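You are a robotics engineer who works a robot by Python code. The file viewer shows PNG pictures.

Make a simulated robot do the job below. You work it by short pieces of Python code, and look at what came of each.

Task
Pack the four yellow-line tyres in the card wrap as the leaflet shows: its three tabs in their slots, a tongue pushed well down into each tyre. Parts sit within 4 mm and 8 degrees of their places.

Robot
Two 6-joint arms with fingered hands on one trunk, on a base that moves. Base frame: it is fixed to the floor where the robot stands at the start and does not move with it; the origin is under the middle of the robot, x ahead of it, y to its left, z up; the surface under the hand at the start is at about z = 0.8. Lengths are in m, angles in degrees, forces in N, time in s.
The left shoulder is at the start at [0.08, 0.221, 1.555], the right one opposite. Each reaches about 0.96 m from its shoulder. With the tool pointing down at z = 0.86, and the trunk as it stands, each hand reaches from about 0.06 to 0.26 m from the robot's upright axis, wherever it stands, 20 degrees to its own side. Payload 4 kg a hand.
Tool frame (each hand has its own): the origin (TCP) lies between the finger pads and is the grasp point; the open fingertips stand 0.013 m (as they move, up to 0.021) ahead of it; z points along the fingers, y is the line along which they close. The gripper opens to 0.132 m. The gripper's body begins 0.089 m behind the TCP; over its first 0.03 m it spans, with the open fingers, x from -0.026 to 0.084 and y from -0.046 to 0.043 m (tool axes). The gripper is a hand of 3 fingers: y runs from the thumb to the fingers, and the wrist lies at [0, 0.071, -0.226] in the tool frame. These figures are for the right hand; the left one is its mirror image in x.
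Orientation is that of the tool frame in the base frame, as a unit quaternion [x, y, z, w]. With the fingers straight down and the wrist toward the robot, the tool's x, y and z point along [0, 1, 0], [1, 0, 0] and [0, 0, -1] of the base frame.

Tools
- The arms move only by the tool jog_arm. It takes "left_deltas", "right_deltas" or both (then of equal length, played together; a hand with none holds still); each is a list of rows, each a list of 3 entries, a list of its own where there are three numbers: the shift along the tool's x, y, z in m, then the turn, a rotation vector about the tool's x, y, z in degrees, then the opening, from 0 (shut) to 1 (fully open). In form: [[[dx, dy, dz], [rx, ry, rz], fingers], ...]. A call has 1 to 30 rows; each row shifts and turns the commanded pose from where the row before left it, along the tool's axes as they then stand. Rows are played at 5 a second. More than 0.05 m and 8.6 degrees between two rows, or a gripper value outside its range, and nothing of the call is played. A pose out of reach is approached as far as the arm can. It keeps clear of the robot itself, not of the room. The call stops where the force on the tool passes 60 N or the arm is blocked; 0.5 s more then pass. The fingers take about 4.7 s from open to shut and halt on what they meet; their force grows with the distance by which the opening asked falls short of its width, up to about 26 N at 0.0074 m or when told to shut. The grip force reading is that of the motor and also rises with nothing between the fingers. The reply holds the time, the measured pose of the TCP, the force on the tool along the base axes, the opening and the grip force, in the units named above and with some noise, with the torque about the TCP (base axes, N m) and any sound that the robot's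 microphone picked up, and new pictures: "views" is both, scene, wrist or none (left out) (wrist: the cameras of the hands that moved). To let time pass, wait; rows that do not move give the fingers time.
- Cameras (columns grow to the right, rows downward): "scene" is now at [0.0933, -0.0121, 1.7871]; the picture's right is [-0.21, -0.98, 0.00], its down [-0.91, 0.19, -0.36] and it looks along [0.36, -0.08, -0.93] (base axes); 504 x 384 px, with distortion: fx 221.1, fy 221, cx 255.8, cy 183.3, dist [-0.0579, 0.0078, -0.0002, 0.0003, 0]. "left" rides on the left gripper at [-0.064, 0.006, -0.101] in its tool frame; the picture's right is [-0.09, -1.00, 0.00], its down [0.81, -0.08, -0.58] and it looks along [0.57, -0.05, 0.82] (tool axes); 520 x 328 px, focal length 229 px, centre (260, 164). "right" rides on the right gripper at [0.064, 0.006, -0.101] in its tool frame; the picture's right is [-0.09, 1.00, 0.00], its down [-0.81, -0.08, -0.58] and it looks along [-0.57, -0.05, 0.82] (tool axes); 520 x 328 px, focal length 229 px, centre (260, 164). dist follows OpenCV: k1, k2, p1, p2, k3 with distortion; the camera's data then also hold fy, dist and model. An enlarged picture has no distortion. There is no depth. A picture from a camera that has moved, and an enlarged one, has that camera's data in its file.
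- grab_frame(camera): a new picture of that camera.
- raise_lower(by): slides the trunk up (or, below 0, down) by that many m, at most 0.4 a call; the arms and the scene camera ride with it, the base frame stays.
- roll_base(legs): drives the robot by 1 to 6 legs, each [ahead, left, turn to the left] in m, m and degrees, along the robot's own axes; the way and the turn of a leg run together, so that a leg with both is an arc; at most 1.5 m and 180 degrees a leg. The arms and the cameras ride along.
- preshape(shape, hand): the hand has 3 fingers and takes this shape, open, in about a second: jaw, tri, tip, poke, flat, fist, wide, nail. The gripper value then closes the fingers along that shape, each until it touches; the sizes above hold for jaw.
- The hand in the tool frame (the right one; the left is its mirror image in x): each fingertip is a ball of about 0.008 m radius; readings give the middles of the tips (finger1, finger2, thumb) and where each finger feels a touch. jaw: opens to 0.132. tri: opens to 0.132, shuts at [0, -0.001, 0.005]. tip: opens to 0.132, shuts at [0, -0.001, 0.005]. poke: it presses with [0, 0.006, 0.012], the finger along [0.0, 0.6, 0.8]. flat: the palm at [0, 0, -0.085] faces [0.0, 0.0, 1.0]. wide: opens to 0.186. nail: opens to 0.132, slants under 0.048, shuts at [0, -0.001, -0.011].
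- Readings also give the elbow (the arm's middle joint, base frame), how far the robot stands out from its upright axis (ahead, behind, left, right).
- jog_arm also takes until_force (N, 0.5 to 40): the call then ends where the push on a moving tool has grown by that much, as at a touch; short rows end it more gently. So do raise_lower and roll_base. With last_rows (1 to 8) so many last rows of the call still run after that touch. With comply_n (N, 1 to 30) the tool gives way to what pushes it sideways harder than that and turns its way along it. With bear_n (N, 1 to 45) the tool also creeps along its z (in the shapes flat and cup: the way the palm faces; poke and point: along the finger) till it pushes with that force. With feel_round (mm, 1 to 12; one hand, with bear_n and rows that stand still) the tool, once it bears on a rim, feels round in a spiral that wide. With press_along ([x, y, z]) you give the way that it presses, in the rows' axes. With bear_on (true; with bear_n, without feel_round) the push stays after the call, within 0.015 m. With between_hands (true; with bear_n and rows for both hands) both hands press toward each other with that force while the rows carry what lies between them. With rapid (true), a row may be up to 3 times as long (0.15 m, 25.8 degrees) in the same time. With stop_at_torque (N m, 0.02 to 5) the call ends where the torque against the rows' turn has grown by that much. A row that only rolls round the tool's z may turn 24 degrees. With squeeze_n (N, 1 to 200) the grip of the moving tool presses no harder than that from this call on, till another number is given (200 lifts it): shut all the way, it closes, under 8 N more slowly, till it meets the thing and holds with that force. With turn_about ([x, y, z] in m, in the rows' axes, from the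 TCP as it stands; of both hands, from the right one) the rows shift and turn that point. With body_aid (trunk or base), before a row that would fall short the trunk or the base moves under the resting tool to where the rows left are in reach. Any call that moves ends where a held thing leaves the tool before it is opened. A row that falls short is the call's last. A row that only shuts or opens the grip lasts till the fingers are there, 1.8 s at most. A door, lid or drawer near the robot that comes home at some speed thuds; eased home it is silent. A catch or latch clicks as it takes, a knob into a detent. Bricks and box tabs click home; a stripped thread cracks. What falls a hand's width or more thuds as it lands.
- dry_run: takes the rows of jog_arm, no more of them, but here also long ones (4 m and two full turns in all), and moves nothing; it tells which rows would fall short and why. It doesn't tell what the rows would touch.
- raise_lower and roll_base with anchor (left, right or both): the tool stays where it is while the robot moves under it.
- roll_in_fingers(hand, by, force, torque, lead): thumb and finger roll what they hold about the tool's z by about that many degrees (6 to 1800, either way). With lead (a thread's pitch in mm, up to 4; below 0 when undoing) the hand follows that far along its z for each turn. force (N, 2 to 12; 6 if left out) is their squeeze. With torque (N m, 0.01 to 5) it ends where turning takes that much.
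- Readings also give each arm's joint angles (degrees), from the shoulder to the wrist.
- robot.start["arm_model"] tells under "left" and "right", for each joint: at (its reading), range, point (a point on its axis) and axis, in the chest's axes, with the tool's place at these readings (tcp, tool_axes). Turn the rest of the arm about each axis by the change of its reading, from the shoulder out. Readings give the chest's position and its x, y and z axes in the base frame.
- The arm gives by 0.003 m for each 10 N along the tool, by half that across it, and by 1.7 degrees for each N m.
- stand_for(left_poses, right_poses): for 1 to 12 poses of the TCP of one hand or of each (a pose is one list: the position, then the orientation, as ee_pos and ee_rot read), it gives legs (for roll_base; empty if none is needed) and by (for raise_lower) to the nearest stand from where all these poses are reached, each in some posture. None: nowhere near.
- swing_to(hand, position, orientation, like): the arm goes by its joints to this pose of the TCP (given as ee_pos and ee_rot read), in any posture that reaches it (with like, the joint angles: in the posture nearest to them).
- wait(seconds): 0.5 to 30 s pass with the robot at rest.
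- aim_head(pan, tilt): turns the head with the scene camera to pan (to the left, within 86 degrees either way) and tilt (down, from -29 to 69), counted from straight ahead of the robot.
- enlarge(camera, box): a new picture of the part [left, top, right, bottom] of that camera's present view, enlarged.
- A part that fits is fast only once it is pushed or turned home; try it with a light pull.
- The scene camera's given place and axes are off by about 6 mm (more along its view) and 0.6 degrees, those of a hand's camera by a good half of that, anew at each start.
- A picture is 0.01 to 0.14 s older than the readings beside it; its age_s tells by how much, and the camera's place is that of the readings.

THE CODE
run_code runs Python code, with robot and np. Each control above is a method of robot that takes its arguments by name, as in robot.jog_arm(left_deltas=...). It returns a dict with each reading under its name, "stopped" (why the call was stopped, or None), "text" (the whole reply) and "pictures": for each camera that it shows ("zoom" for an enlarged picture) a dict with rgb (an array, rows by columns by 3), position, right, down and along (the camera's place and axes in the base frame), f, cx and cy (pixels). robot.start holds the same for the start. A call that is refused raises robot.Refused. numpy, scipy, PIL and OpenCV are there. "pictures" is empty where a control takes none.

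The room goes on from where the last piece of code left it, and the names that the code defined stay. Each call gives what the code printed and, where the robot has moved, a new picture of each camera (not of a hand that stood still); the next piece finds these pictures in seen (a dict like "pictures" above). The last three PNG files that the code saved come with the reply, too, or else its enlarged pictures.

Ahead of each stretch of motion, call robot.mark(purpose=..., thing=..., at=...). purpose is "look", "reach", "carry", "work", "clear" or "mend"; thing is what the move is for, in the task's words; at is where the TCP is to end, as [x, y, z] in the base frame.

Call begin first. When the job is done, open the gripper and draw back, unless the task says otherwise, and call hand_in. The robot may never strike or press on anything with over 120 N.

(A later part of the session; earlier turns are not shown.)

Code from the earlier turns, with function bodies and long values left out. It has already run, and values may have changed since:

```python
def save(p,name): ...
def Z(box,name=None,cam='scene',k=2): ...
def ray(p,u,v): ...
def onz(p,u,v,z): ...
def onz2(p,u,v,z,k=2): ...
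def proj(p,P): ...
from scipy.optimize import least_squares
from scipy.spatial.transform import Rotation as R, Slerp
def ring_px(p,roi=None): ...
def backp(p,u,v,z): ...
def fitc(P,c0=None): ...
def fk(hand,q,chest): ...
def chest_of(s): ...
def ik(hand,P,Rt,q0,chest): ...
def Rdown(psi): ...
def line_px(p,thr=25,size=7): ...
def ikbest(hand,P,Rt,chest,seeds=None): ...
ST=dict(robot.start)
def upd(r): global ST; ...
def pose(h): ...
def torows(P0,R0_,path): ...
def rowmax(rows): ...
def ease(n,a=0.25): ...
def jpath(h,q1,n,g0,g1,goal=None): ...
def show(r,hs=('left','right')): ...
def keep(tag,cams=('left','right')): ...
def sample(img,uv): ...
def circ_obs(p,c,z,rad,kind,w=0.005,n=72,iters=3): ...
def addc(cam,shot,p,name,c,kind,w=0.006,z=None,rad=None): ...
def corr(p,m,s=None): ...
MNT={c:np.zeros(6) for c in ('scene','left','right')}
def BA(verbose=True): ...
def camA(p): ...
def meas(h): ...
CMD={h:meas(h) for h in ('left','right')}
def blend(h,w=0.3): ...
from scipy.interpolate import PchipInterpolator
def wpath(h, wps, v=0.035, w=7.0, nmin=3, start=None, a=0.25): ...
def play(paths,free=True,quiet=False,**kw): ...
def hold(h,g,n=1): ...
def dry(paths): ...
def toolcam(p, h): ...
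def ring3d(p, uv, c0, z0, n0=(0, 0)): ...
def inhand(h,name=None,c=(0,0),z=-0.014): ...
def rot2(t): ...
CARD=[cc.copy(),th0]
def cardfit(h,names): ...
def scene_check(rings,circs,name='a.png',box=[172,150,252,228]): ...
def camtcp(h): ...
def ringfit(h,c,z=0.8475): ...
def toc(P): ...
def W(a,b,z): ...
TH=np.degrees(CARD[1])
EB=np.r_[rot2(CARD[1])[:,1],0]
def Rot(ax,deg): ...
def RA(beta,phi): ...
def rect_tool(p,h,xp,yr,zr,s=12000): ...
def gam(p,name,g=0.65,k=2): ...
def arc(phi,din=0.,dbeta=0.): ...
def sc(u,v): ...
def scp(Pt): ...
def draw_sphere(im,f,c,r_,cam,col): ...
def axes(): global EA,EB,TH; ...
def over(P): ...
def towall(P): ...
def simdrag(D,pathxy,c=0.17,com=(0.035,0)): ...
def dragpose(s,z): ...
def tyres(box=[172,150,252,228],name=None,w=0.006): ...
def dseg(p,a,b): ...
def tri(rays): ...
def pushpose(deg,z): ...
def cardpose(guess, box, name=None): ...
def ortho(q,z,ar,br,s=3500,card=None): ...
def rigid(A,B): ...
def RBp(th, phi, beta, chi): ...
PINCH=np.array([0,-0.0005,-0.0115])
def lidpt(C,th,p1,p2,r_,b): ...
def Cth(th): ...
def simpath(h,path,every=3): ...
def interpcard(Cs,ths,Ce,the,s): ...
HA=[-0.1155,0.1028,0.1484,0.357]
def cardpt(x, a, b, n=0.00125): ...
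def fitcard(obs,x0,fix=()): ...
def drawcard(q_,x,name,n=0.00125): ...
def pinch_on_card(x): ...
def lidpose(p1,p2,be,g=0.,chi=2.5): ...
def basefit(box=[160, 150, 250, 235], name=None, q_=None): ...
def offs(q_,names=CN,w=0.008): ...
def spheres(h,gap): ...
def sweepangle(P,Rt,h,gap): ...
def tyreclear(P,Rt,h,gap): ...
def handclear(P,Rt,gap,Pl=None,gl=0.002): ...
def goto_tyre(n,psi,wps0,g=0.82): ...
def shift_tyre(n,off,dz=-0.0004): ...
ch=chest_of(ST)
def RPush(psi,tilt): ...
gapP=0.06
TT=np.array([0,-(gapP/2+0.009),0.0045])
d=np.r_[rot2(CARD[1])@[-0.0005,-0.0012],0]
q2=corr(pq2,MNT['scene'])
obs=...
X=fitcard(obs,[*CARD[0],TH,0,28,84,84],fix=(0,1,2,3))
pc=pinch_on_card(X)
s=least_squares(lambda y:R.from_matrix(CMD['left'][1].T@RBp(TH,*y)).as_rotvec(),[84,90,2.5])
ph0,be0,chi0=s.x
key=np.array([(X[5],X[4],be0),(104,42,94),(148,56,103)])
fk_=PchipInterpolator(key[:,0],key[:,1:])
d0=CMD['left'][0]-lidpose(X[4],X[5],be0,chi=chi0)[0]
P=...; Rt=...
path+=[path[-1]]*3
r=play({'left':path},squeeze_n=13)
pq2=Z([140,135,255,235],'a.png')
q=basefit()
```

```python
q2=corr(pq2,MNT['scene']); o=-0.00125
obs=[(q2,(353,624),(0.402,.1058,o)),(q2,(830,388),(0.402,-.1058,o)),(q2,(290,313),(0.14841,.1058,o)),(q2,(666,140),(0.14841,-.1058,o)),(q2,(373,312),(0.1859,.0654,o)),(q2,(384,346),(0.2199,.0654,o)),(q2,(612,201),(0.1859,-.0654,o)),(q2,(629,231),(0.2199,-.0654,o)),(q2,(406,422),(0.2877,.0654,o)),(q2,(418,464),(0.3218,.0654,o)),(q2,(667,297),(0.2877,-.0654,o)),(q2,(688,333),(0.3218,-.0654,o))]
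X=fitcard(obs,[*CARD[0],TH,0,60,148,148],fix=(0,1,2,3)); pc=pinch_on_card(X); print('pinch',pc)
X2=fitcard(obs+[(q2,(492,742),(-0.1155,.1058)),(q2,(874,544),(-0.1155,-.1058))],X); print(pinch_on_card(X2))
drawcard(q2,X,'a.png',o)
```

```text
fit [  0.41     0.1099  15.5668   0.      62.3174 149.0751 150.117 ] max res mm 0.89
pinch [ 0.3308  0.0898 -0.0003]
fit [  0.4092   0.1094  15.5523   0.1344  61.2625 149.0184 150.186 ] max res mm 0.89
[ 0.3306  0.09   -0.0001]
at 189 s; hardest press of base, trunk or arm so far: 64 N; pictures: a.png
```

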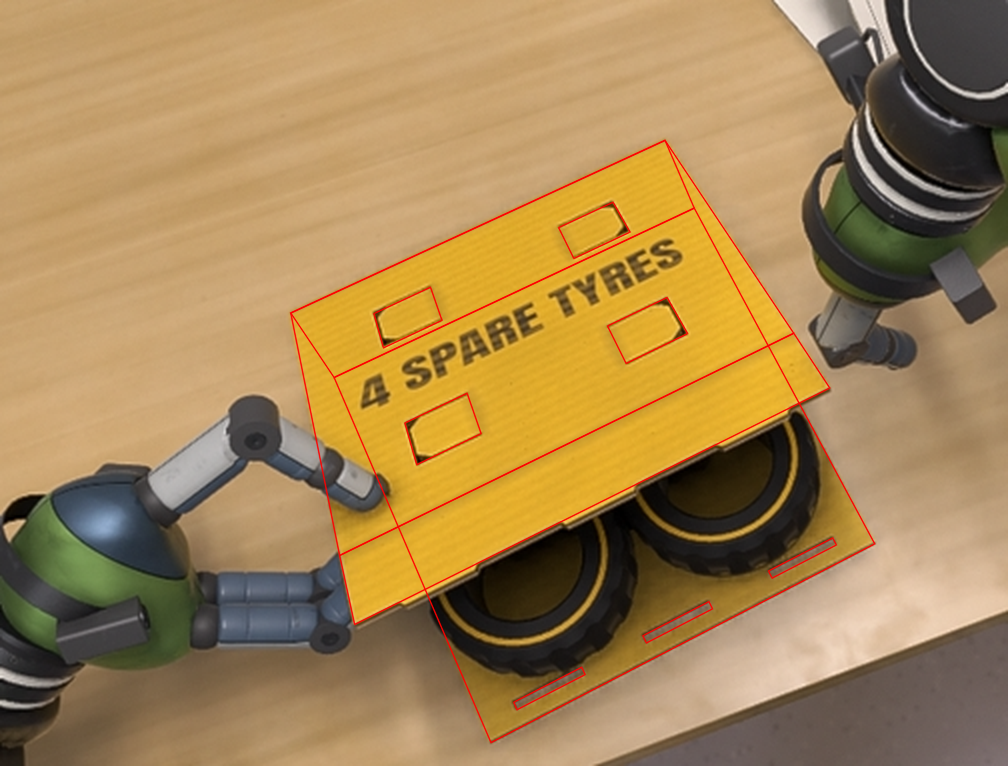

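```python
CARD[:]=[(X[:2]+X2[:2])/2,np.radians(15.56)]; axes(); RP=0.1823; BP=0.0899
Rl=CMD['left'][1]; d0=CMD['left'][0]+Rl@PINCH-lidpt(CARD[0],TH,61.8,149.05,RP,BP); print(d0)
path=[]
for s_,lag in zip(ease(8,0.3),(2.5,4.5,5,4.5,4,3,2.5,2.3)):
    Rt=Rot(-EB,-lag)@Rl; path.append((lidpt(CARD[0],TH,61.8-1.3*s_,149.05+10.3*s_,RP,BP)+d0-Rt@PINCH,Rt,0.))
path+=[path[-1]]*3; qq=simpath('left',path,4)
if max(x[5] for x in qq)<114:
    robot.mark(purpose='work',thing="fold the card wrap's lid over the tyres",at=path[-1][0].tolist())
    r=play({'left':path},squeeze_n=18); print(r['left_ft_torque'])
    pq2=Z([140,135,255,235],'a.png'); q=basefit(); OF=offs(q,('NL','NR'))
```

```text
[0.0001 0.     0.0005]
0 [0.355 0.176 0.932] [ 42. -14.  91. -69. 104. -60.] 0.0 dq 2 wrist [0.283 0.401 0.913] elbow [0.039 0.186 1.024]
4 [0.347 0.174 0.914] [ 42. -14.  88. -70. 106. -61.] 0.0 dq 1 wrist [0.274 0.398 0.894] elbow [0.039 0.184 1.024]
8 [0.343 0.173 0.904] [ 43. -14.  86. -71. 107. -64.] 0.0 dq 0 wrist [0.271 0.398 0.884] elbow [0.04  0.185 1.024]
10 [0.343 0.173 0.904] [ 43. -14.  86. -71. 107. -64.] 0.0 dq 0 wrist [0.271 0.398 0.884] elbow [0.04  0.185 1.024]
t 191.2 stopped None
left [0.343  0.1728 0.9024] y [-0.5762  0.0629 -0.8149] z [ 0.1229 -0.979  -0.1625] F [-0.6, -0.8, 2.2] gap 0.0 grip 18.3 q [42.7, -13.5, 0.0, 85.3, -70.5, 107.9, -65.0]
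left_mean force [-0.75, -0.55, 1.87]
left_touch [[-0.0099, -0.0014, -0.0131], [0.0133, 0.0045, -0.0109], [-0.0013, -0.0017, -0.011]]
right_mean force [0.23, 0.28, -0.15]
left joints allow a turn about the tool's z of [10.0, -150.0]
hardest press of base, trunk or arm so far 64 N
stops so far 1
[0.05, -0.22, -0.04]
base [0.4108 0.1107] 15.32 n 41 9 8 res 3e-05
NL None
NR None
at 191 s; hardest press of base, trunk or arm so far: 64 N; pictures: scene, left, a.png
```

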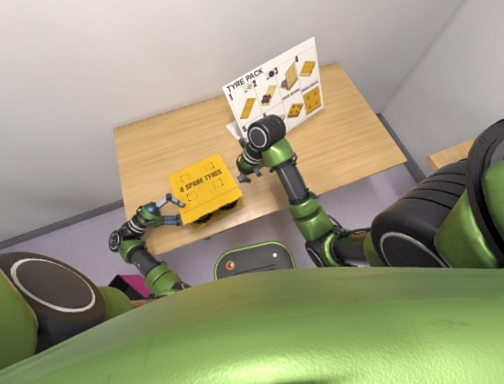

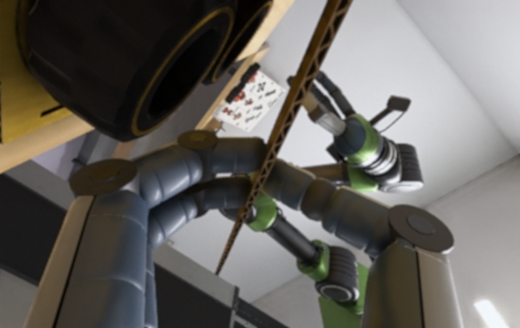

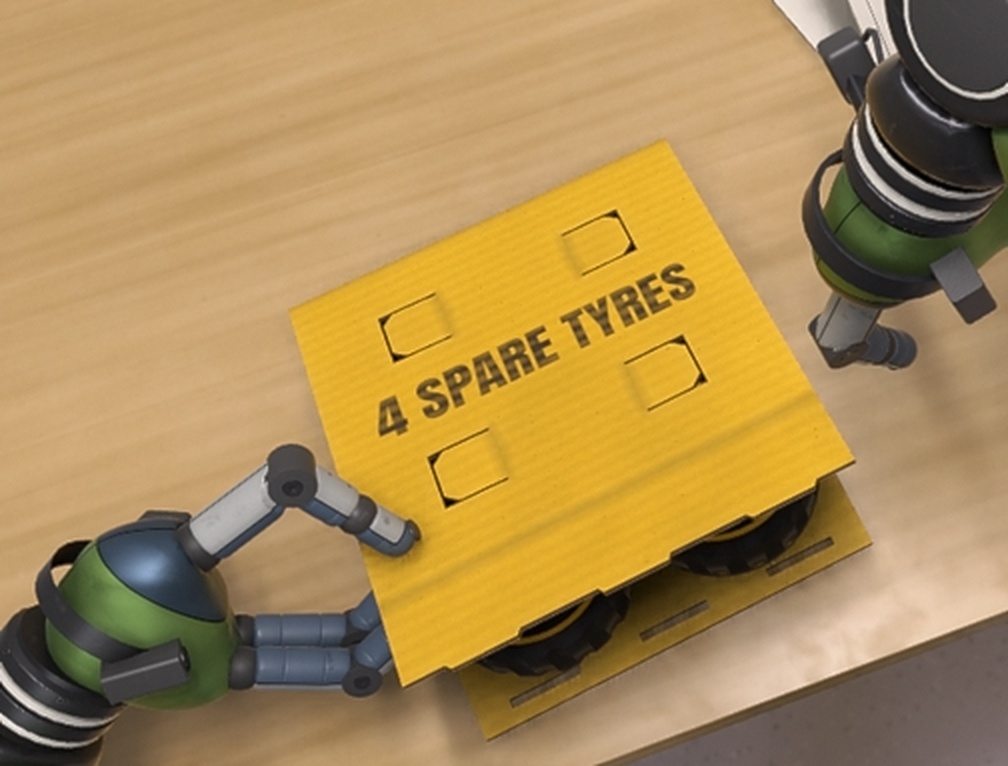

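```python
q2=corr(pq2,MNT['scene']); o=-0.00125
def lidobs(q2,px):
    ab=[(0.402,.1058),(0.402,-.1058),(0.14841,.1058),(0.14841,-.1058),(0.1859,.0654),(0.2199,.0654),(0.1859,-.0654),(0.2199,-.0654),(0.2877,.0654),(0.3218,.0654),(0.2877,-.0654),(0.3218,-.0654)]
    return [(q2,p,(*a,-0.00125)) for p,a in zip(px,ab) if p is not None]
obs=lidobs(q2,[(402,686),(854,460),(288,311),(665,139),(378,318),(393,363),(616,209),(637,250),(428,455),(446,508),(685,335),(708,381)])
X=fitcard(obs+[(q2,(489,740),(-0.1155,.1058)),(q2,(872,544),(-0.1155,-.1058))],[*CARD[0],TH,0,60,160,160],fix=(3,)); print(pinch_on_card(X))
cpn,cRn=chest_of(ST)
for dz in (0.12,0.17):
    ch=(cpn+[0,0,dz],cRn); print('dz',dz)
    for a_,z_,psi,tilt in ((-0.04,1.03,-60,20),(-0.04,1.03,0,35),(-0.075,0.975,16,35),(-0.12,0.92,16,32),(-0.14,0.86,16,32),(-0.116,0.816,16,32)):
        Rt=RPush(psi,tilt); P=W(a_,0,z_)-Rt@TT; q_,e_=ik('right',P,Rt,[-40,0,0,100,30,-100,60],ch); pp=fk('right',q_,ch)[2]; print(a_,z_,psi,np.round(q_),round(e_,1),pp[5],pp[3])
    for a_,z_,psi in ((0.115,0.825,110),(0.115,0.825,120),(0,0.95,110)):
        q_,e_=ik('left',W(a_,0,z_),Rdown(psi),[5,0,0,100,-139,95,-65],ch); pp=fk('left',q_,ch)[2]; print('L',a_,z_,psi,np.round(q_),round(e_,1),pp[5],pp[3])
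```

```text
fit [  0.4103   0.1102  15.2966   0.      59.9795 159.74   160.8351] max res mm 1.23
[ 0.3322  0.0892 -0.0011]
dz 0.12
-0.04 1.03 -60 [ -44.   11.    0.  107.   21. -111.  113.] 0.0 [0.3844 0.079  1.2837] [ 0.1559 -0.1448  1.1568]
-0.04 1.03 0 [ -53.    5.    0.  112.    4. -115.   54.] 17.1 [0.316  0.0884 1.2687] [ 0.1198 -0.1667  1.1468]
-0.075 0.975 16 [ -54.    0.    0.  110.    3. -114.   39.] 0.0 [0.2979 0.0792 1.2264] [ 0.1008 -0.19    1.1425]
-0.12 0.92 16 [ -57.   -5.    0.  107.    6. -108.   42.] 0.0 [0.2672 0.071  1.1733] [ 0.0809 -0.2164  1.1405]
-0.14 0.86 16 [-59.  -7.   0.  99.   6. -98.  44.] 0.0 [0.248  0.0657 1.1133] [ 0.073  -0.2293  1.1405]
-0.116 0.816 16 [-57.  -4.   0.  88.   5. -90.  40.] 0.0 [0.2711 0.072  1.0693] [ 0.0859 -0.209   1.1407]
L 0.115 0.825 110 [  -2.    8.    0.   71. -140.   68.  -80.] 0.0 [0.4975 0.2076 1.0506] [0.1687 0.2177 1.1515]
L 0.115 0.825 120 [  -2.    6.    0.   73. -142.   62.  -71.] 0.0 [0.4863 0.2023 1.0506] [0.1568 0.2169 1.1488]
L 0 0.95 110 [  -8.  -11.    0.  112. -145.   82.  -61.] 0.0 [0.3866 0.1772 1.1756] [0.0475 0.2248 1.1416]
dz 0.17
-0.04 1.03 -60 [ -44.    9.    0.  101.   20. -104.  110.] 0.0 [0.3844 0.079  1.2837] [ 0.1455 -0.155   1.2027]
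-0.04 1.03 0 [ -52.    6.    0.  105.    4. -113.   53.] 0.0 [0.3301 0.1001 1.2814] [ 0.124  -0.1625  1.198 ]
-0.075 0.975 16 [ -54.   -1.    0.  103.    3. -106.   39.] 0.0 [0.2979 0.0792 1.2264] [ 0.0956 -0.1969  1.1916]
-0.12 0.92 16 [-57.  -5.   0.  98.   5. -99.  42.] 0.0 [0.2672 0.071  1.1733] [ 0.0803 -0.2174  1.1904]
-0.14 0.86 16 [-59.  -6.   0.  89.   6. -89.  43.] 0.0 [0.248  0.0657 1.1133] [ 0.0769 -0.2227  1.1904]
-0.116 0.816 16 [-57.  -1.   0.  77.   5. -82.  40.] 0.0 [0.2711 0.072  1.0693] [ 0.0941 -0.1965  1.1916]
L 0.115 0.825 110 [  -2.   12.    0.   57. -137.   60.  -88.] 0.0 [0.4975 0.2076 1.0506] [0.1916 0.2169 1.208 ]
L 0.115 0.825 120 [  -2.   10.    0.   60. -138.   54.  -78.] 0.0 [0.4863 0.2023 1.0506] [0.1787 0.216  1.2042]
L 0 0.95 110 [  -8.  -11.    0.  104. -144.   75.  -66.] 0.0 [0.3866 0.1772 1.1756] [0.0462 0.225  1.1917]
at 191 s; hardest press of base, trunk or arm so far: 64 N; pictures: none, as the robot has not moved
```

```python
CARD[:]=[X[:2].copy(),np.radians(X[2])]; axes(); gP=gapP/0.132
tipW=cardpt(X,0.392,-0.005,-0.00125-0.0105); print(tipW,toc(tipW))
ch=chest_of(ST)
def lidclear(P,Rt,h,gap,x):
    out=[]
    for n,c,rad in spheres(h,gap):
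        Pw=P+Rt@c; b=np.clip(toc(Pw)[1],-.1058,.1058)
        out.append((round(min(np.linalg.norm(cardpt(x,a,b,0)-Pw) for a in np.arange(0.103,0.406,0.003))-rad-0.00125,4),n))
    return sorted(out)[:4]
for psi,tilt in ((-75,6),(-85,6),(-95,10),(-100,12)):
    Rt=RPush(psi,tilt); P=tipW-Rt@TT; q_,e_=ik('right',P,Rt,ST['right_joint angles'],ch); print(psi,np.round(q_),round(e_,1),handclear(P,Rt,gapP)[0],lidclear(P,Rt,'right',gapP,X))
print(lidclear(*CMD['right'],'right',0.067,X))
```

```text
[0.3158 0.0792 0.9358] [-0.0993 -0.005 ]
-75 [ -40.   -1.    0.  124.   32. -105.  128.] 0.0 (np.float64(0.077), 't', 'f') [(np.float64(0.0016), 't'), (np.float64(0.0051), 'f'), (np.float64(0.013), 'f'), (np.float64(0.0208), 'td')]
-85 [ -41.   -3.    0.  126.   27. -100.  137.] 0.0 (np.float64(0.077), 't', 'f') [(np.float64(0.0016), 't'), (np.float64(0.0066), 'f'), (np.float64(0.0085), 'f'), (np.float64(0.0214), 'td')]
-95 [ -45.   -2.    0.  126.   19. -100.  147.] 0.0 (np.float64(0.075), 'td', 'f') [(np.float64(0.0016), 't'), (np.float64(0.0097), 'f'), (np.float64(0.0185), 'f'), (np.float64(0.0214), 'td')]
-100 [ -47.   -1.    0.  126.   15. -100.  153.] 0.0 (np.float64(0.074), 'td', 'f') [(np.float64(0.0016), 't'), (np.float64(0.0127), 'f'), (np.float64(0.0215), 'td'), (np.float64(0.0243), 'f')]
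[(np.float64(0.0254), 'td'), (np.float64(0.0335), 't'), (np.float64(0.0349), 'tp'), (np.float64(0.0659), 'tm')]
at 191 s; hardest press of base, trunk or arm so far: 64 N; pictures: none, as the robot has not moved
```

```python
def TP(a,b,z,psi,tilt,g=None): Rt=RPush(psi,tilt); return W(a,b,z)-Rt@TT,Rt,(gP if g is None else g)
a_,b_=toc(tipW)
path=wpath('right',[TP(-0.072,-0.122,0.942,-79,8),TP(-0.092,-0.035,0.953,-74,9),TP(a_,b_,tipW[2]+0.0005,-71,10)],v=0.022)
qq=simpath('right',path,3); cl=[lidclear(P,Rt,'right',gapP,X)[0] for P,Rt,g in path]; print(cl)
if min(x[5] for x in qq)>-114.9 and min(c[0] for c in cl)>0:
    robot.mark(purpose='reach',thing="flap of the card wrap, to hold its lid down",at=path[-1][0].tolist())
    r=play({'right':path},squeeze_n=200); print(r['right_fingertips'],r['left_gripper_force'])
    P2,R2=meas('right'); t=P2+R2@r['right_fingertips'][2]; print(toc(t),t[2])
    Z([140,135,275,250],'a.png')
```

```text
0 [ 0.393 -0.088  0.931] [ -20.   -2.  124.   31. -115.  109.] 0.6 dq 1 wrist [ 0.393 -0.109  1.167] elbow [ 0.099 -0.214  1.021]
3 [ 0.371 -0.046  0.956] [ -25.   -1.  127.   34. -114.  120.] 0.0 dq 4 wrist [ 0.377 -0.083  1.191] elbow [ 0.105 -0.209  1.022]
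6 [0.343 0.012 0.964] [ -36.    1.  126.   31. -112.  126.] 0.0 dq 4 wrist [ 0.35  -0.021  1.198] elbow [ 0.111 -0.196  1.023]
9 [0.328 0.044 0.947] [ -43.    1.  123.   29. -109.  127.] 0.0 dq 1 wrist [0.335 0.015 1.183] elbow [ 0.111 -0.191  1.023]
[(np.float64(0.0277), 'td'), (np.float64(0.0274), 't'), (np.float64(0.0215), 't'), (np.float64(0.0191), 't'), (np.float64(0.0207), 't'), (np.float64(0.0213), 't'), (np.float64(0.0206), 't'), (np.float64(0.0137), 't'), (np.float64(0.0051), 't'), (np.float64(0.0022), 't')]
at 191 s; hardest press of base, trunk or arm so far: 64 N; pictures: none, as the robot has not moved
```

```python
path=wpath('right',[TP(-0.072,-0.122,0.942,-82,5),TP(-0.092,-0.035,0.953,-75,8),TP(a_,b_,tipW[2]+0.0003,-71,10)],v=0.022)
qq=simpath('right',path,30); cl=[lidclear(P,Rt,'right',gapP,X)[0] for P,Rt,g in path]; print(min(cl))
robot.mark(purpose='reach',thing="flap of the card wrap, to hold its lid down",at=path[-1][0].tolist())
r=play({'right':path},squeeze_n=200); print(r['right_fingertips'],r['left_gripper_force'])
P2,R2=meas('right'); t=P2+R2@r['right_fingertips'][2]; print(toc(t),t[2])
Z([140,135,275,250],'a.png');
```

```text
0 [ 0.393 -0.088  0.931] [ -20.   -2.  124.   31. -115.  109.] 0.0 dq 1 wrist [ 0.393 -0.11   1.167] elbow [ 0.099 -0.214  1.021]
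9 [0.328 0.044 0.947] [ -43.    1.  123.   29. -109.  127.] 0.0 dq 1 wrist [0.335 0.015 1.183] elbow [ 0.111 -0.191  1.023]
(np.float64(0.002), 't')
t 193.7 stopped None
right [0.3277 0.0446 0.9474] y [ 0.3161 -0.9331  0.1717] z [ 0.0551 -0.1626 -0.9852] F [0.5, -0.7, 0.6] gap 0.0598 grip 0.2 q [-42.7, 1.0, 0.0, 122.7, 28.8, -108.3, 126.8]
left_touch [[-0.0098, -0.0011, -0.0132], [0.0128, 0.0049, -0.0111], [-0.0019, -0.0021, -0.0108]]
right_touch [None, None, [-0.0046, -0.0426, 0.0143]]
right joints allow a turn about the tool's z of [50.0, -10.0]
hardest press of base, trunk or arm so far 64 N
stops so far 1
[[0.0119, 0.0384, 0.0055], [-0.0121, 0.0383, 0.0054], [-0.0003, -0.0392, 0.0045]] 18.0
[-0.0992 -0.0041] 0.9358995458788406
at 194 s; hardest press of base, trunk or arm so far: 64 N; pictures: scene, right, a.png
```

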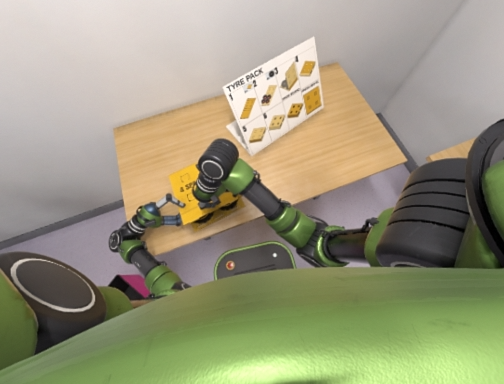

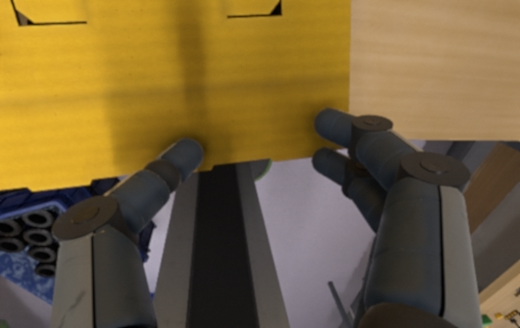

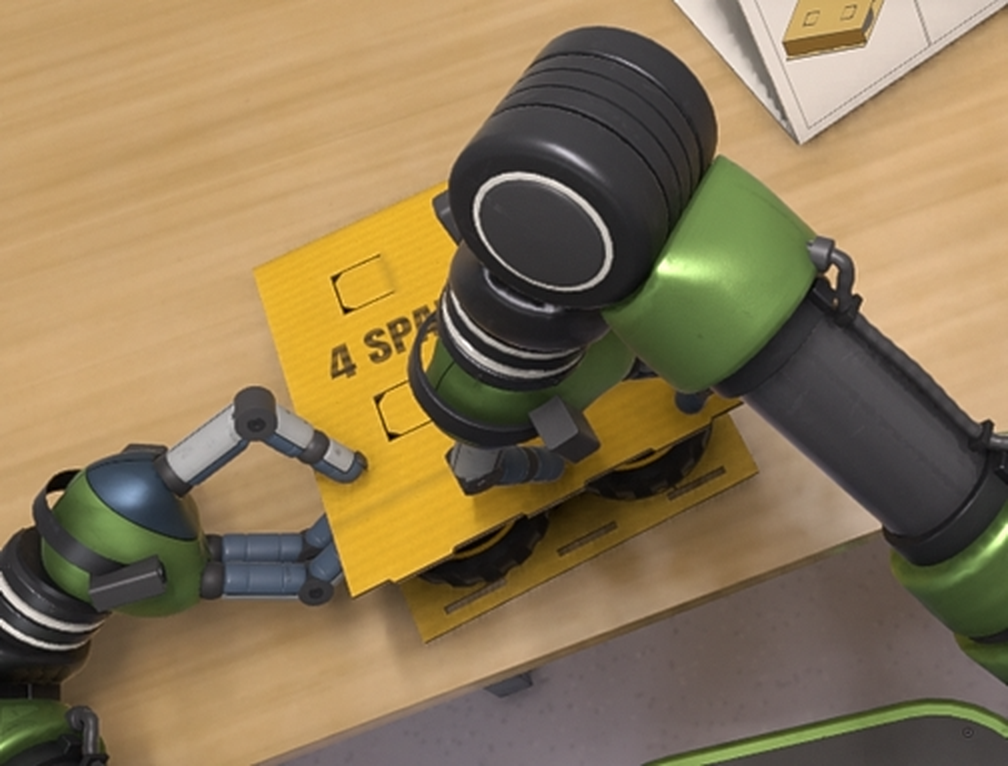

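```python
P,Rt=CMD['left']
robot.mark(purpose='clear',thing="card wrap's lid",at=(P+EB*0.055).tolist())
play({'left':hold('left',0.16)},quiet=True); P,Rt=CMD['left']
path=wpath('left',[(P+EB*0.055+[0,0,0.003],None,0.22)],v=0.016); qq=simpath('left',path,30)
r=play({'left':path}); kL=keep('side',('left',))
if r['stopped'] is None:
    robot.mark(purpose='reach',thing="back wall of the card wrap, to steady it",at=W(0.115,0,0.83).tolist())
    r=upd(robot.raise_lower(by=0.15,anchor='right')); show(r); CMD['left']=meas('left'); print(blend('right',0.6))
pq2=Z([160,140,260,232],'a.png')
```

```text
0 [0.342 0.179 0.903] [ 44. -13.  85. -71. 109. -64.] 0.0 dq 1 wrist [0.268 0.405 0.884] elbow [0.042 0.188 1.025]
4 [0.329 0.226 0.906] [ 52. -10.  83. -72. 115. -60.] 3.7 dq 1 wrist [0.254 0.45  0.888] elbow [0.06  0.2   1.023]
OFF left [ 0.003  -0.0046 -0.0019]
t 196.2 stopped None
left [0.3318 0.2217 0.9037] y [-0.5856  0.0626 -0.8081] z [ 0.1193 -0.9795 -0.1624] F [-0.1, -0.1, 0.0] gap 0.029 grip 0.0 q [51.5, -9.9, 0.0, 82.7, -71.8, 115.3, -61.0]
left hand out of reach, approached as far as the arm can row 5 (row 5: joint 5 at its end (1 is at the shoulder); short by 0.005 m and 0.0 degrees)
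left joints allow a turn about the tool's z of [0.0, -140.0]
hardest press of base, trunk or arm so far 64 N
stops so far 1
t 199.0 stopped None
left [0.3295 0.2227 1.0527] y [-0.5835  0.0621 -0.8097] z [ 0.1222 -0.979  -0.1631] F [-0.4, -0.6, 0.4] gap 0.029 grip 0.1 q [51.6, -9.9, 0.0, 82.7, -71.9, 115.4, -61.0]
right [0.3294 0.0453 0.9457] y [ 0.3163 -0.9331  0.1713] z [ 0.0531 -0.1629 -0.9852] F [0.6, 0.4, -0.3] gap 0.0608 grip 0.0 q [-42.6, -4.8, 0.0, 102.8, 27.4, -85.5, 114.6]
hardest press of base, trunk or arm so far 64 N
stops so far 1
[ 0.0009  0.0005 -0.001 ]
at 199 s; hardest press of base, trunk or arm so far: 64 N; pictures: scene, left, a.png
```

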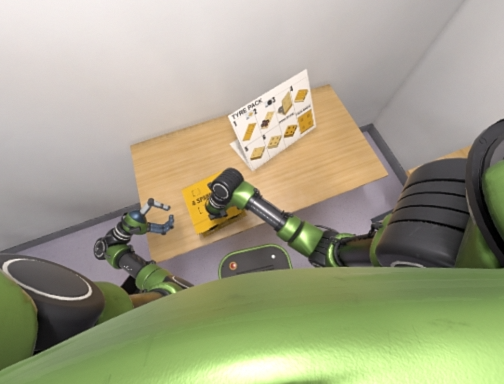

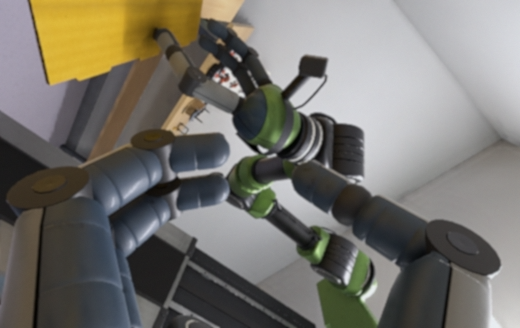

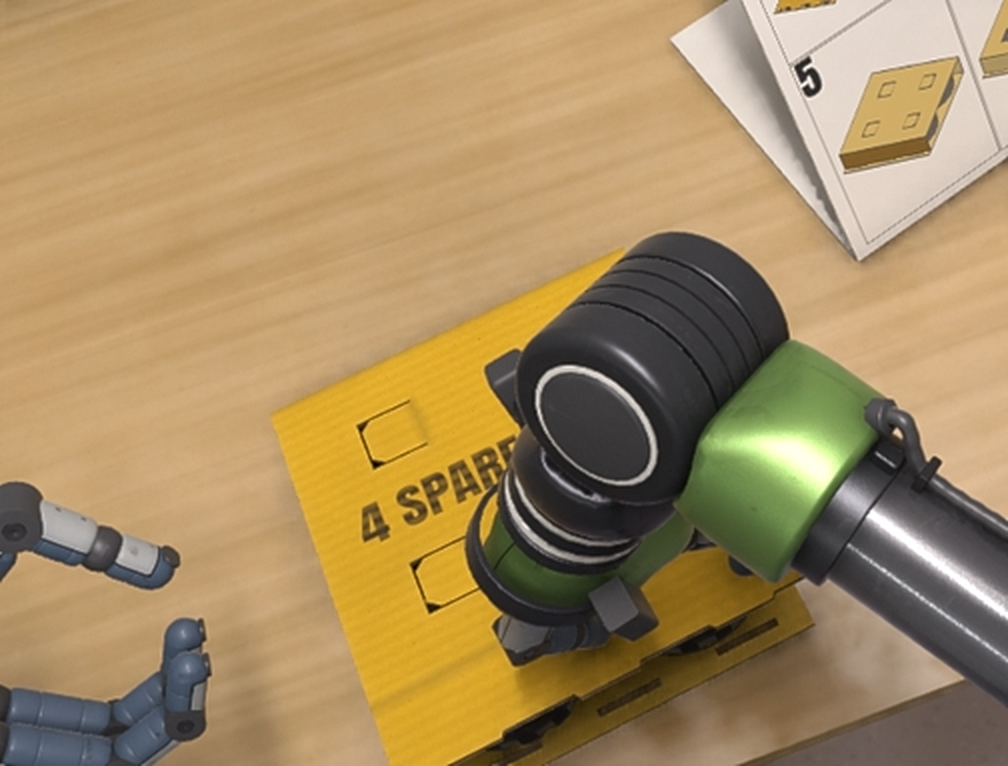

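```python
pq2=Z([170,165,260,242],'a.png'); gam(kL['left'],'b.png',.6); gam(robot.grab_frame(camera='right')['pictures']['right'],'c.png',.9)
```

```text
at 199 s; hardest press of base, trunk or arm so far: 64 N; pictures: a.png, b.png, c.png
```

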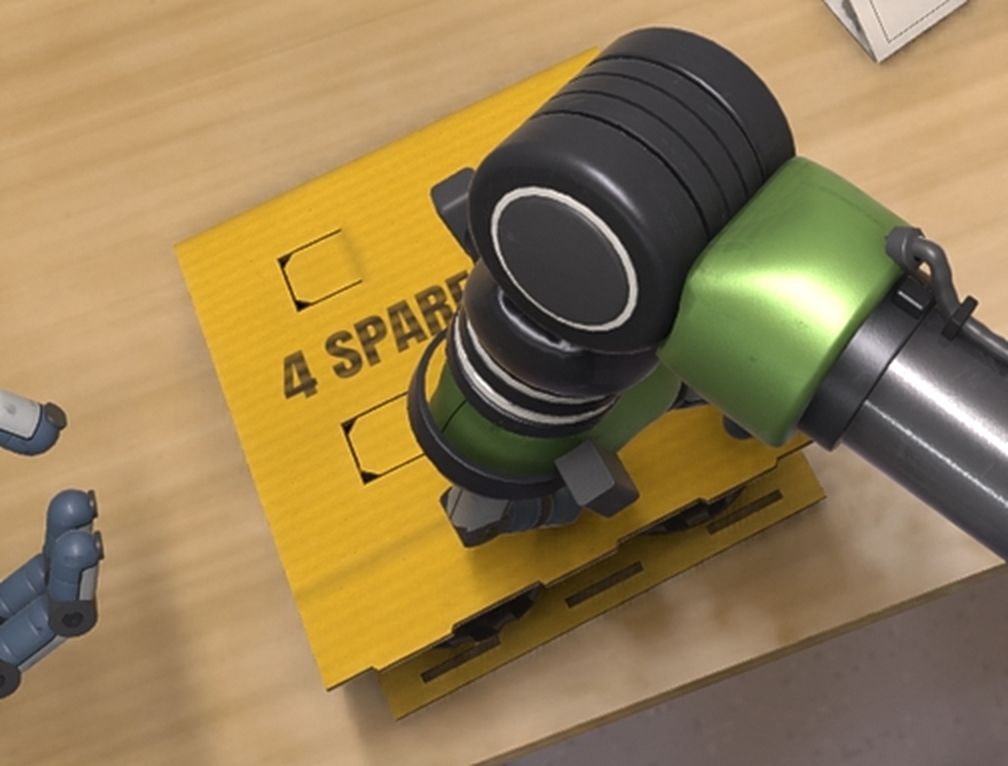

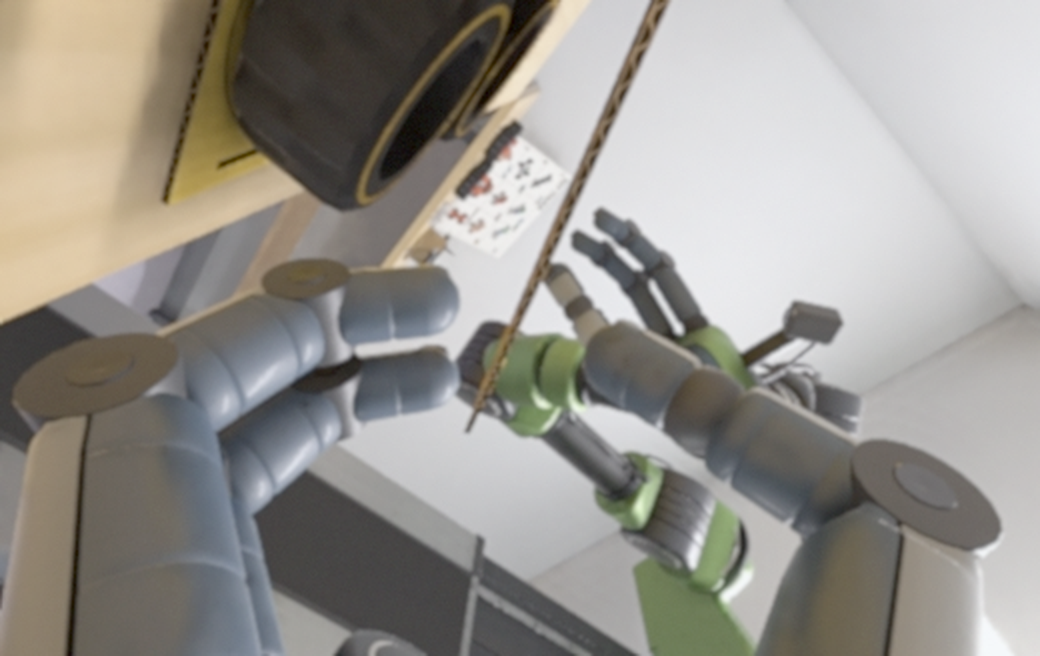

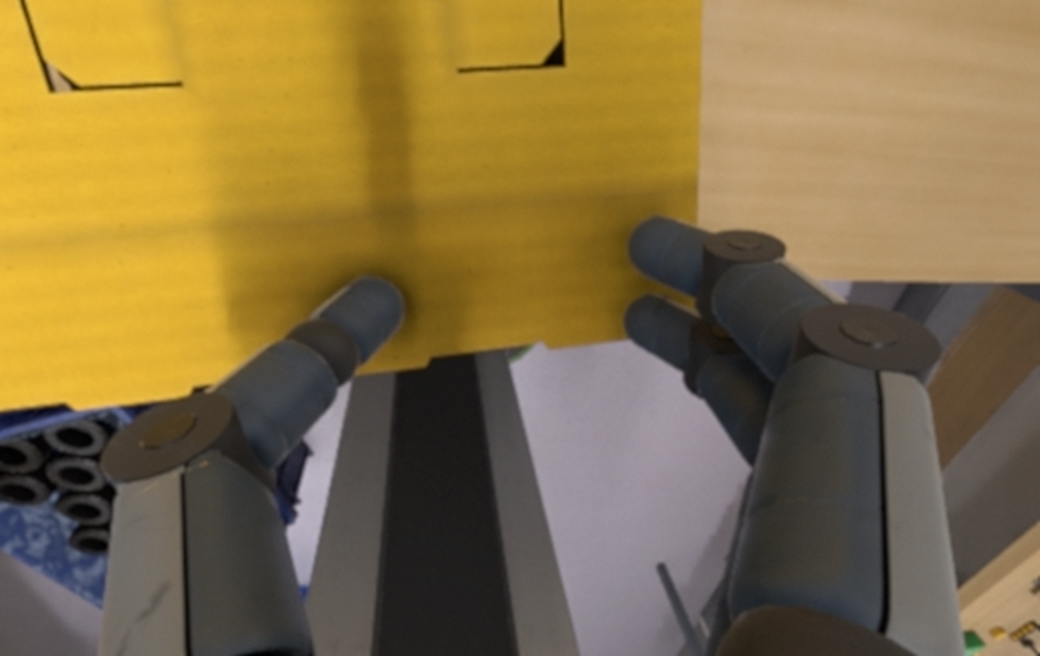

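```python
q2=corr(pq2,MNT['scene'])
obs=lidobs(q2,[(328,689),None,(174,247),None,(277,259),(298,311),None,None,(342,424),(364,483),None,None])+[(q2,(397,719),(-0.1155,.1058)),(q2,(826,496),(-0.1155,-.1058)),(q2,(420,674),(-.1025,.0883)),(q2,(778,489),(-.1025,-.0883))]
X=fitcard(obs,[*CARD[0],TH,0,66,160,162],fix=(3,))
qr=corr(robot.grab_frame(camera='right')['pictures']['right'],MNT['right']); ql=corr(kL['left'],MNT['left']); o=-0.00125
X=fitcard(obs+[(qr,(50,92),(0.3218,.0654,o)),(qr,(565,66),(0.3218,-.0654,o)),(qr,(181,85),(0.3218,.035,o)),(qr,(458,71),(0.3218,-.035,o)),(qr,(431,357),(0.402,-0.0175,o)),(ql,(477,414),(0.402,.1058,0))],X,fix=(3,))
def thumb_on_card(x,g0=0.39):
    Pp=CMD['right'][0]+CMD['right'][1]@TT
    return least_squares(lambda y:cardpt(x,*y)-Pp,[g0,0,-0.01]).x
print(thumb_on_card(X))
```

```text
fit [  0.4107   0.1104  15.3339   0.      71.9471 160.115  163.3653] max res mm 1.11
fit [  0.4108   0.1097  15.4928   0.      70.3778 160.7311 157.4265] max res mm 8.42
[ 0.3841 -0.0037 -0.0128]
at 199 s; hardest press of base, trunk or arm so far: 64 N; pictures: none, as the robot has not moved
```

```python
print(HA,TT,gP)
qs=corr(Z([170,165,260,242],'a.png'),MNT['scene'])
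pr=robot.grab_frame(camera='right')['pictures']['right']; gam(pr,'b.png')
pl=robot.grab_frame(camera='left')['pictures']['left']; gam(pl,'c.png')
```

```text
[-0.1155, 0.1028, 0.1484, 0.357] [ 0.     -0.039   0.0045] 0.45454545454545453
at 199 s; hardest press of base, trunk or arm so far: 64 N; pictures: a.png, b.png, c.png
```

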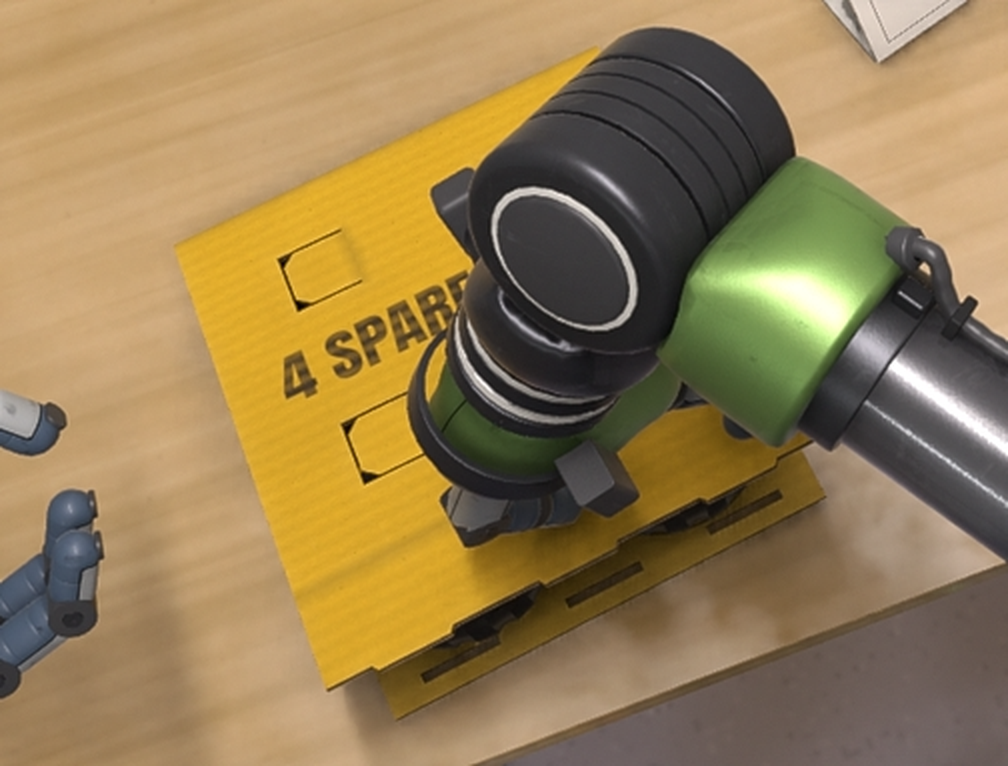

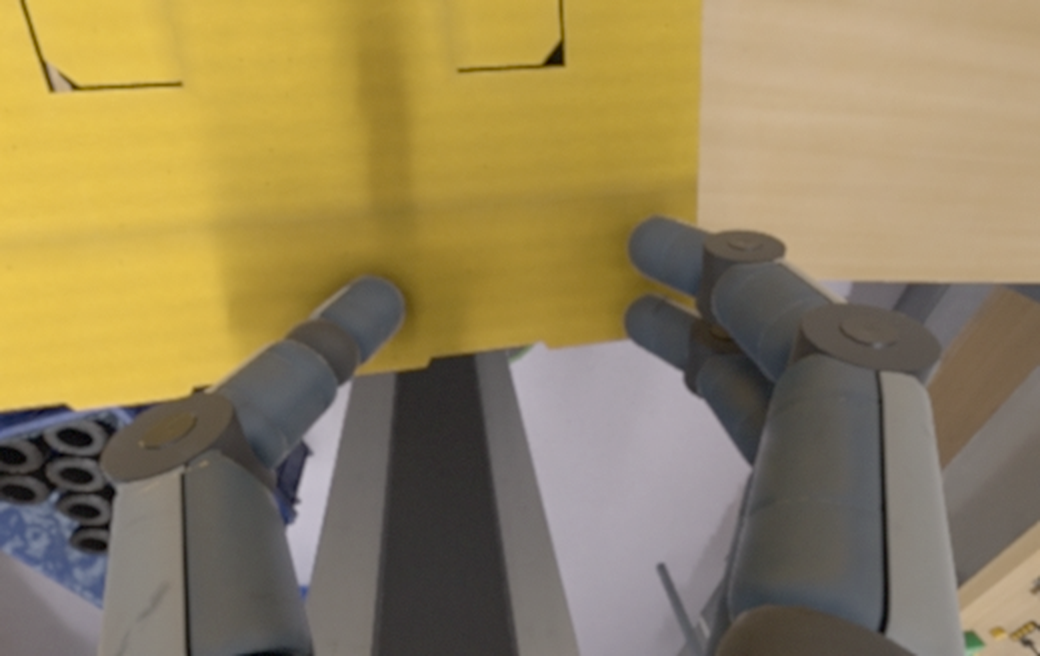

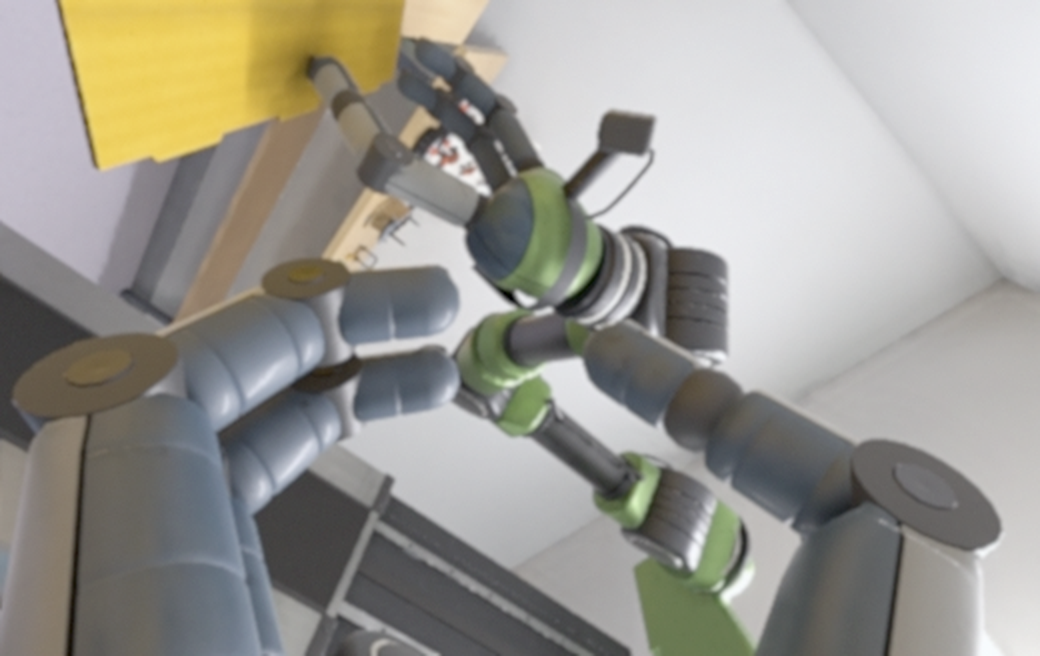

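```python
obs=lidobs(qs,[(329,689),None,(175,246),(598,46),(278,259),(298,310),None,None,(342,424),(364,483),None,None])
obs+=[(qs,(398,719),(-0.1155,0.1058,0.00125)),(qs,(825,495),(-0.1155,-0.1058,0.00125))]
X=fitcard(obs,[0.4107,0.1103,15.3,0,71,160,163],fix=(3,))
drawcard(qs,X,'a.png',n=-0.00125)
print(thumb_on_card(X))
print({k:v for k,v in ST.items() if k not in ('text',)})
```

```text
e_pos': [0.3295, 0.2227, 1.0527], 'left_ee_rot': [-0.273, 0.712, -0.628, -0.155], 'left_contact_force': [-0.4, -0.6, 0.4], 'left_ft_torque': [-0.01, 0.02, 0.0], 'left_finger_gap': 0.029, 'left_gripper_force': 0.1, 'left_shape': 'nail', 'left_fingertips': [[-0.0123, 0.0216, -0.0107], [0.0119, 0.022, -0.0111], [-0.0006, -0.0239, -0.0119]], 'left_joint angles': [51.6, -9.9, 0.0, 82.7, -71.9, 115.4, -61.0], 'left_elbow': [0.066, 0.1998, 1.1732], 'right_ee_pos': [0.3294, 0.0453, 0.9457], 'right_ee_rot': [0.983, 0.162, 0.013, 0.085], 'right_contact_force': [0.6, 0.4, -0.3], 'right_ft_torque': [0.04, -0.02, -0.01], 'right_finger_gap': 0.0608, 'right_gripper_force': 0.0, 'right_shape': 'jaw', 'right_fingertips': [[0.0119, 0.0384, 0.0055], [-0.0121, 0.0383, 0.0054], [-0.0006, -0.0399, 0.0033]], 'right_joint angles': [-42.6, -4.8, 0.0, 102.8, 27.4, -85.5, 114.6], 'right_elbow': [0.0866, -0.2152, 1.1729], 'trunk travel left (down, up)': [-0.801, 0.039], 'robot x, y, heading': [-0.0037, 0.0027, -0.0], 'stands out': [0.411, 0.29, 0.512, 0.321], 'chest position': [0.0021, 0.0012, 1.5475], 'chest axes': [[1.0, -0.0019, -0.0011], [0.0019, 1.0, -0.0006], [0.0011, 0.0006, 1.0]], 'head pan, tilt': [-12.0, 68.4], 'pictures': {'scene': {'position': array([ 0.0933, -0.0121,  1.7871]), 'right': array([-0.2072, -0.9783,  0.0007]), 'down': array([-0.9111,  0.1927, -0.3644]), 'along': array([ 0.3564, -0.0761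, -0.9312]), 'f': 221.1, 'cx': 255.8, 'cy': 183.3, 'fy': 221.0, 'dist': array([-0.0579,  0.0078, -0.0002,  0.0003,  0.    ]), 'model': 'radial', 'age_s': 0.02, 'rgb': array([[[247, 239, 239],
        [246, 238, 238],
        [247, 239, 239],
        ...,
        [196, 191, 189],
        [197, 192, 190],
        [199, 193, 190]],

       [[245, 238, 239],
        [246, 239, 240],
        [246, 239, 239],
        ...,
        [197, 192, 190],
        [196, 191, 189],
        [197, 191, 189]],

       [[245, 238, 239],
        [244, 237, 238],
        [244, 238, 238],
        ...,
        [195, 191, 188],
        [196, 191, 188],
        [198, 192, 189]],

       ...,

       [[126, 150,  96],
        [126, 150,  96],
        [128, 152,  99],
        ...,
        [210, 249, 152],
        [211, 251, 154],
        [211, 251, 154]],

       [[125, 150,  96],
        [125, 150,  96],
        [125, 150,  97],
        ...,
        [208, 248, 152],
        [208, 248, 152],
        [208, 248, 152]],

       [[122, 148,  93],
        [121, 147,  93],
        [122, 148,  95],
        ...,
        [207, 246, 151],
        [205, 245, 150],
        [208, 248, 153]]], shape=(384, 504, 3), dtype=uint8)}, 'right': {'position': array([ 0.5734, -0.3365,  1.0443]), 'right': array([ 0.9957, -0.0923, -0.0017]), 'down': array([-0.0746, -0.8152,  0.5742]), 'along': array([-0.0544, -0.5716, -0.8187]), 'f': 229.0, 'cx': 260.0, 'cy': 164.0, 'age_s': 0.019, 'rgb': array([[[184, 151, 108],
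        [184, 151, 107],
        [185, 150, 106],
        ...,
        [201, 191, 184],
        [200, 192, 184],
        [200, 193, 185]],

       [[187, 153, 109],
        [187, 154, 110],
        [187, 152, 108],
        ...,
        [201, 192, 184],
        [200, 192, 184],
        [201, 192, 185]],

       [[189, 154, 110],
        [189, 154, 110],
        [188, 153, 109],
        ...,
        [202, 193, 185],
        [202, 193, 185],
        [200, 191, 183]],

       ...,

       [[212, 177, 129],
        [211, 175, 129],
        [212, 176, 130],
        ...,
        [152, 149, 149],
        [152, 148, 148],
        [154, 150, 152]],

       [[212, 176, 130],
        [213, 177, 131],
        [213, 176, 131],
        ...,
        [152, 149, 149],
        [153, 149, 150],
        [154, 150, 150]],

       [[214, 178, 133],
        [214, 178, 133],
        [214, 177, 133],
        ...,
        [152, 148, 149],
        [153, 149, 150],
        [153, 148, 149]]], shape=(328, 520, 3), dtype=uint8)}, 'left': {'position': array([0.5751, 0.3338, 1.0433]), 'right': array([-0.9956, -0.0941,  0.0008]), 'down': array([-0.0766,  0.8153,  0.5738]), 'along': array([-0.0546,  0.5712, -0.819 ]), 'f': 229.0, 'cx': 260.0, 'cy': 164.0, 'age_s': 0.04, 'rgb': array([[[181, 150, 104],
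        [182, 152, 105],
        [182, 152, 107],
        ...,
        [ 18,  16,  15],
        [ 16,  15,  13],
        [ 16,  15,  14]],

       [[181, 149, 104],
        [181, 151, 105],
        [183, 153, 108],
        ...,
        [ 17,  15,  14],
        [ 17,  15,  14],
        [ 16,  14,  13]],

       [[181, 150, 105],
        [181, 151, 106],
        [183, 153, 108],
        ...,
        [ 17,  15,  14],
        [ 18,  15,  14],
        [ 17,  15,  13]],

       ...,

       [[148, 147, 147],
        [146, 146, 145],
        [143, 143, 142],
        ...,
        [195, 187, 181],
        [196, 188, 182],
        [196, 188, 181]],

       [[145, 146, 145],
        [146, 146, 145],
        [143, 144, 143],
        ...,
        [196, 190, 184],
        [196, 191, 184],
        [196, 191, 184]],

       [[145, 148, 145],
        [143, 144, 143],
        [142, 142, 143],
        ...,
        [196, 190, 184],
        [198, 193, 186],
        [197, 192, 185]]], shape=(328, 520, 3), dtype=uint8)}}, 'arm_model': {'left': {'at': [17.76, 37.27, 0.0, 40.48, -12.53, -115.71, -19.31], 'range': [[-107.0, 107.0], [-66.0, 124.0], [0.0, 0.0], [2.0, 147.0], [-164.0, 164.0], [-115.0, 115.0], [-172.0, 172.0]], 'point': [[0.0744, 0.2208, 0.104], [0.0747, 0.2208, 0.0004], [0.1399, 0.2416, -0.0889], [0.3207, 0.2993, -0.2742], [0.4151, 0.3295, -0.3342], [0.6317, 0.3988, -0.3828], [0.587, 0.3988, -0.4367]], 'axis': [[-0.0034, 0.0, 1.0], [0.3051, -0.9523, 0.001], [0.0, 0.0, 0.0], [0.3051, -0.9523, 0.001], [-0.9313, -0.2981, 0.2091], [0.2547, -0.9437, -0.2111], [0.6385, 0.0001, 0.7696]], 'slides': [False, False, False, False, False, False, False], 'tcp': [0.5622, 0.3988, -0.6088], 'tool_axes': [[-0.0002, 1.0, 0.0], [1.0, 0.0002, 0.0056], [0.0056, 0.0, -1.0]]}, 'right': {'at': [17.76, 37.25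, 0.0, 40.57, -12.54, -115.78, -19.33], 'range': [[-107.0, 107.0], [-66.0, 124.0], [0.0, 0.0], [2.0, 147.0], [-164.0, 164.0], [-115.0, 115.0], [-172.0, 172.0]], 'point': [[0.0744, -0.2208, 0.104], [0.0747, -0.2208, 0.0004], [0.1399, -0.2416, -0.0889], [0.3206, -0.2993, -0.2743], [0.415, -0.3295, -0.3342], [0.6317, -0.3988, -0.3825], [0.587, -0.3988, -0.4364]], 'axis': [[0.0034, 0.0, -1.0], [-0.3051, -0.9523, -0.001], [0.0, 0.0, 0.0], [-0.3051, -0.9523, -0.001], [0.9316, -0.2982, -0.2079], [-0.2549, -0.9436, 0.2114], [-0.6385, 0.0, -0.7696]], 'slides': [False, False, False, False, False, False, False], 'tcp': [0.5623, -0.3988, -0.6085], 'tool_axes': [[0.0001, 1.0, 0.0], [1.0, -0.0001, 0.0056], [0.0056, 0.0, -1.0]]}}, "left joints allow a turn about the tool's z of": [0.0, -140.0], "right joints allow a turn about the tool's z of": [50.0, -10.0], 'left_touch': [[-0.0098, -0.0011, -0.0132], [0.0128, 0.0049, -0.0111], [-0.0019, -0.0021, -0.0108]], 'left_mean force': [-0.48, -0.01, 0.18], 'right_mean force': [0.01, -0.35, 0.35], 'right_touch': [None, None, [-0.0046, -0.0426, 0.0143]], 'stopped in row 5 (right hand)': "the force on the tool changed by as much as was asked; the commanded pose now lies on the row's line, as far along as the tool got", 'stopped in row 7 (right hand)': "the force on the tool changed by as much as was asked; the commanded pose now lies on the row's line, as far along as the tool got", 'right_still pressing with': 8, 'the left forearm leant on something, up to 65 N': '', 'hardest press of base, trunk or arm so far': '64 N', 'stops so far': 1, 'stopped (left hand)': 'the arm was blocked (forearm on something outside); the commanded pose is now the measured one', 'right hand out of reach, approached as far as the arm can': 'row 13 (row 13: joint 5 at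 its end (1 is at the shoulder); short by 0.007 m and 1.0 degrees)', 'left hand out of reach, approached as far as the arm can': 'row 5 (row 5: joint 5 at its end (1 is at the shoulder); short by 0.005 m and 0.0 degrees)'}
at 199 s; hardest press of base, trunk or arm so far: 64 N; pictures: a.png
```

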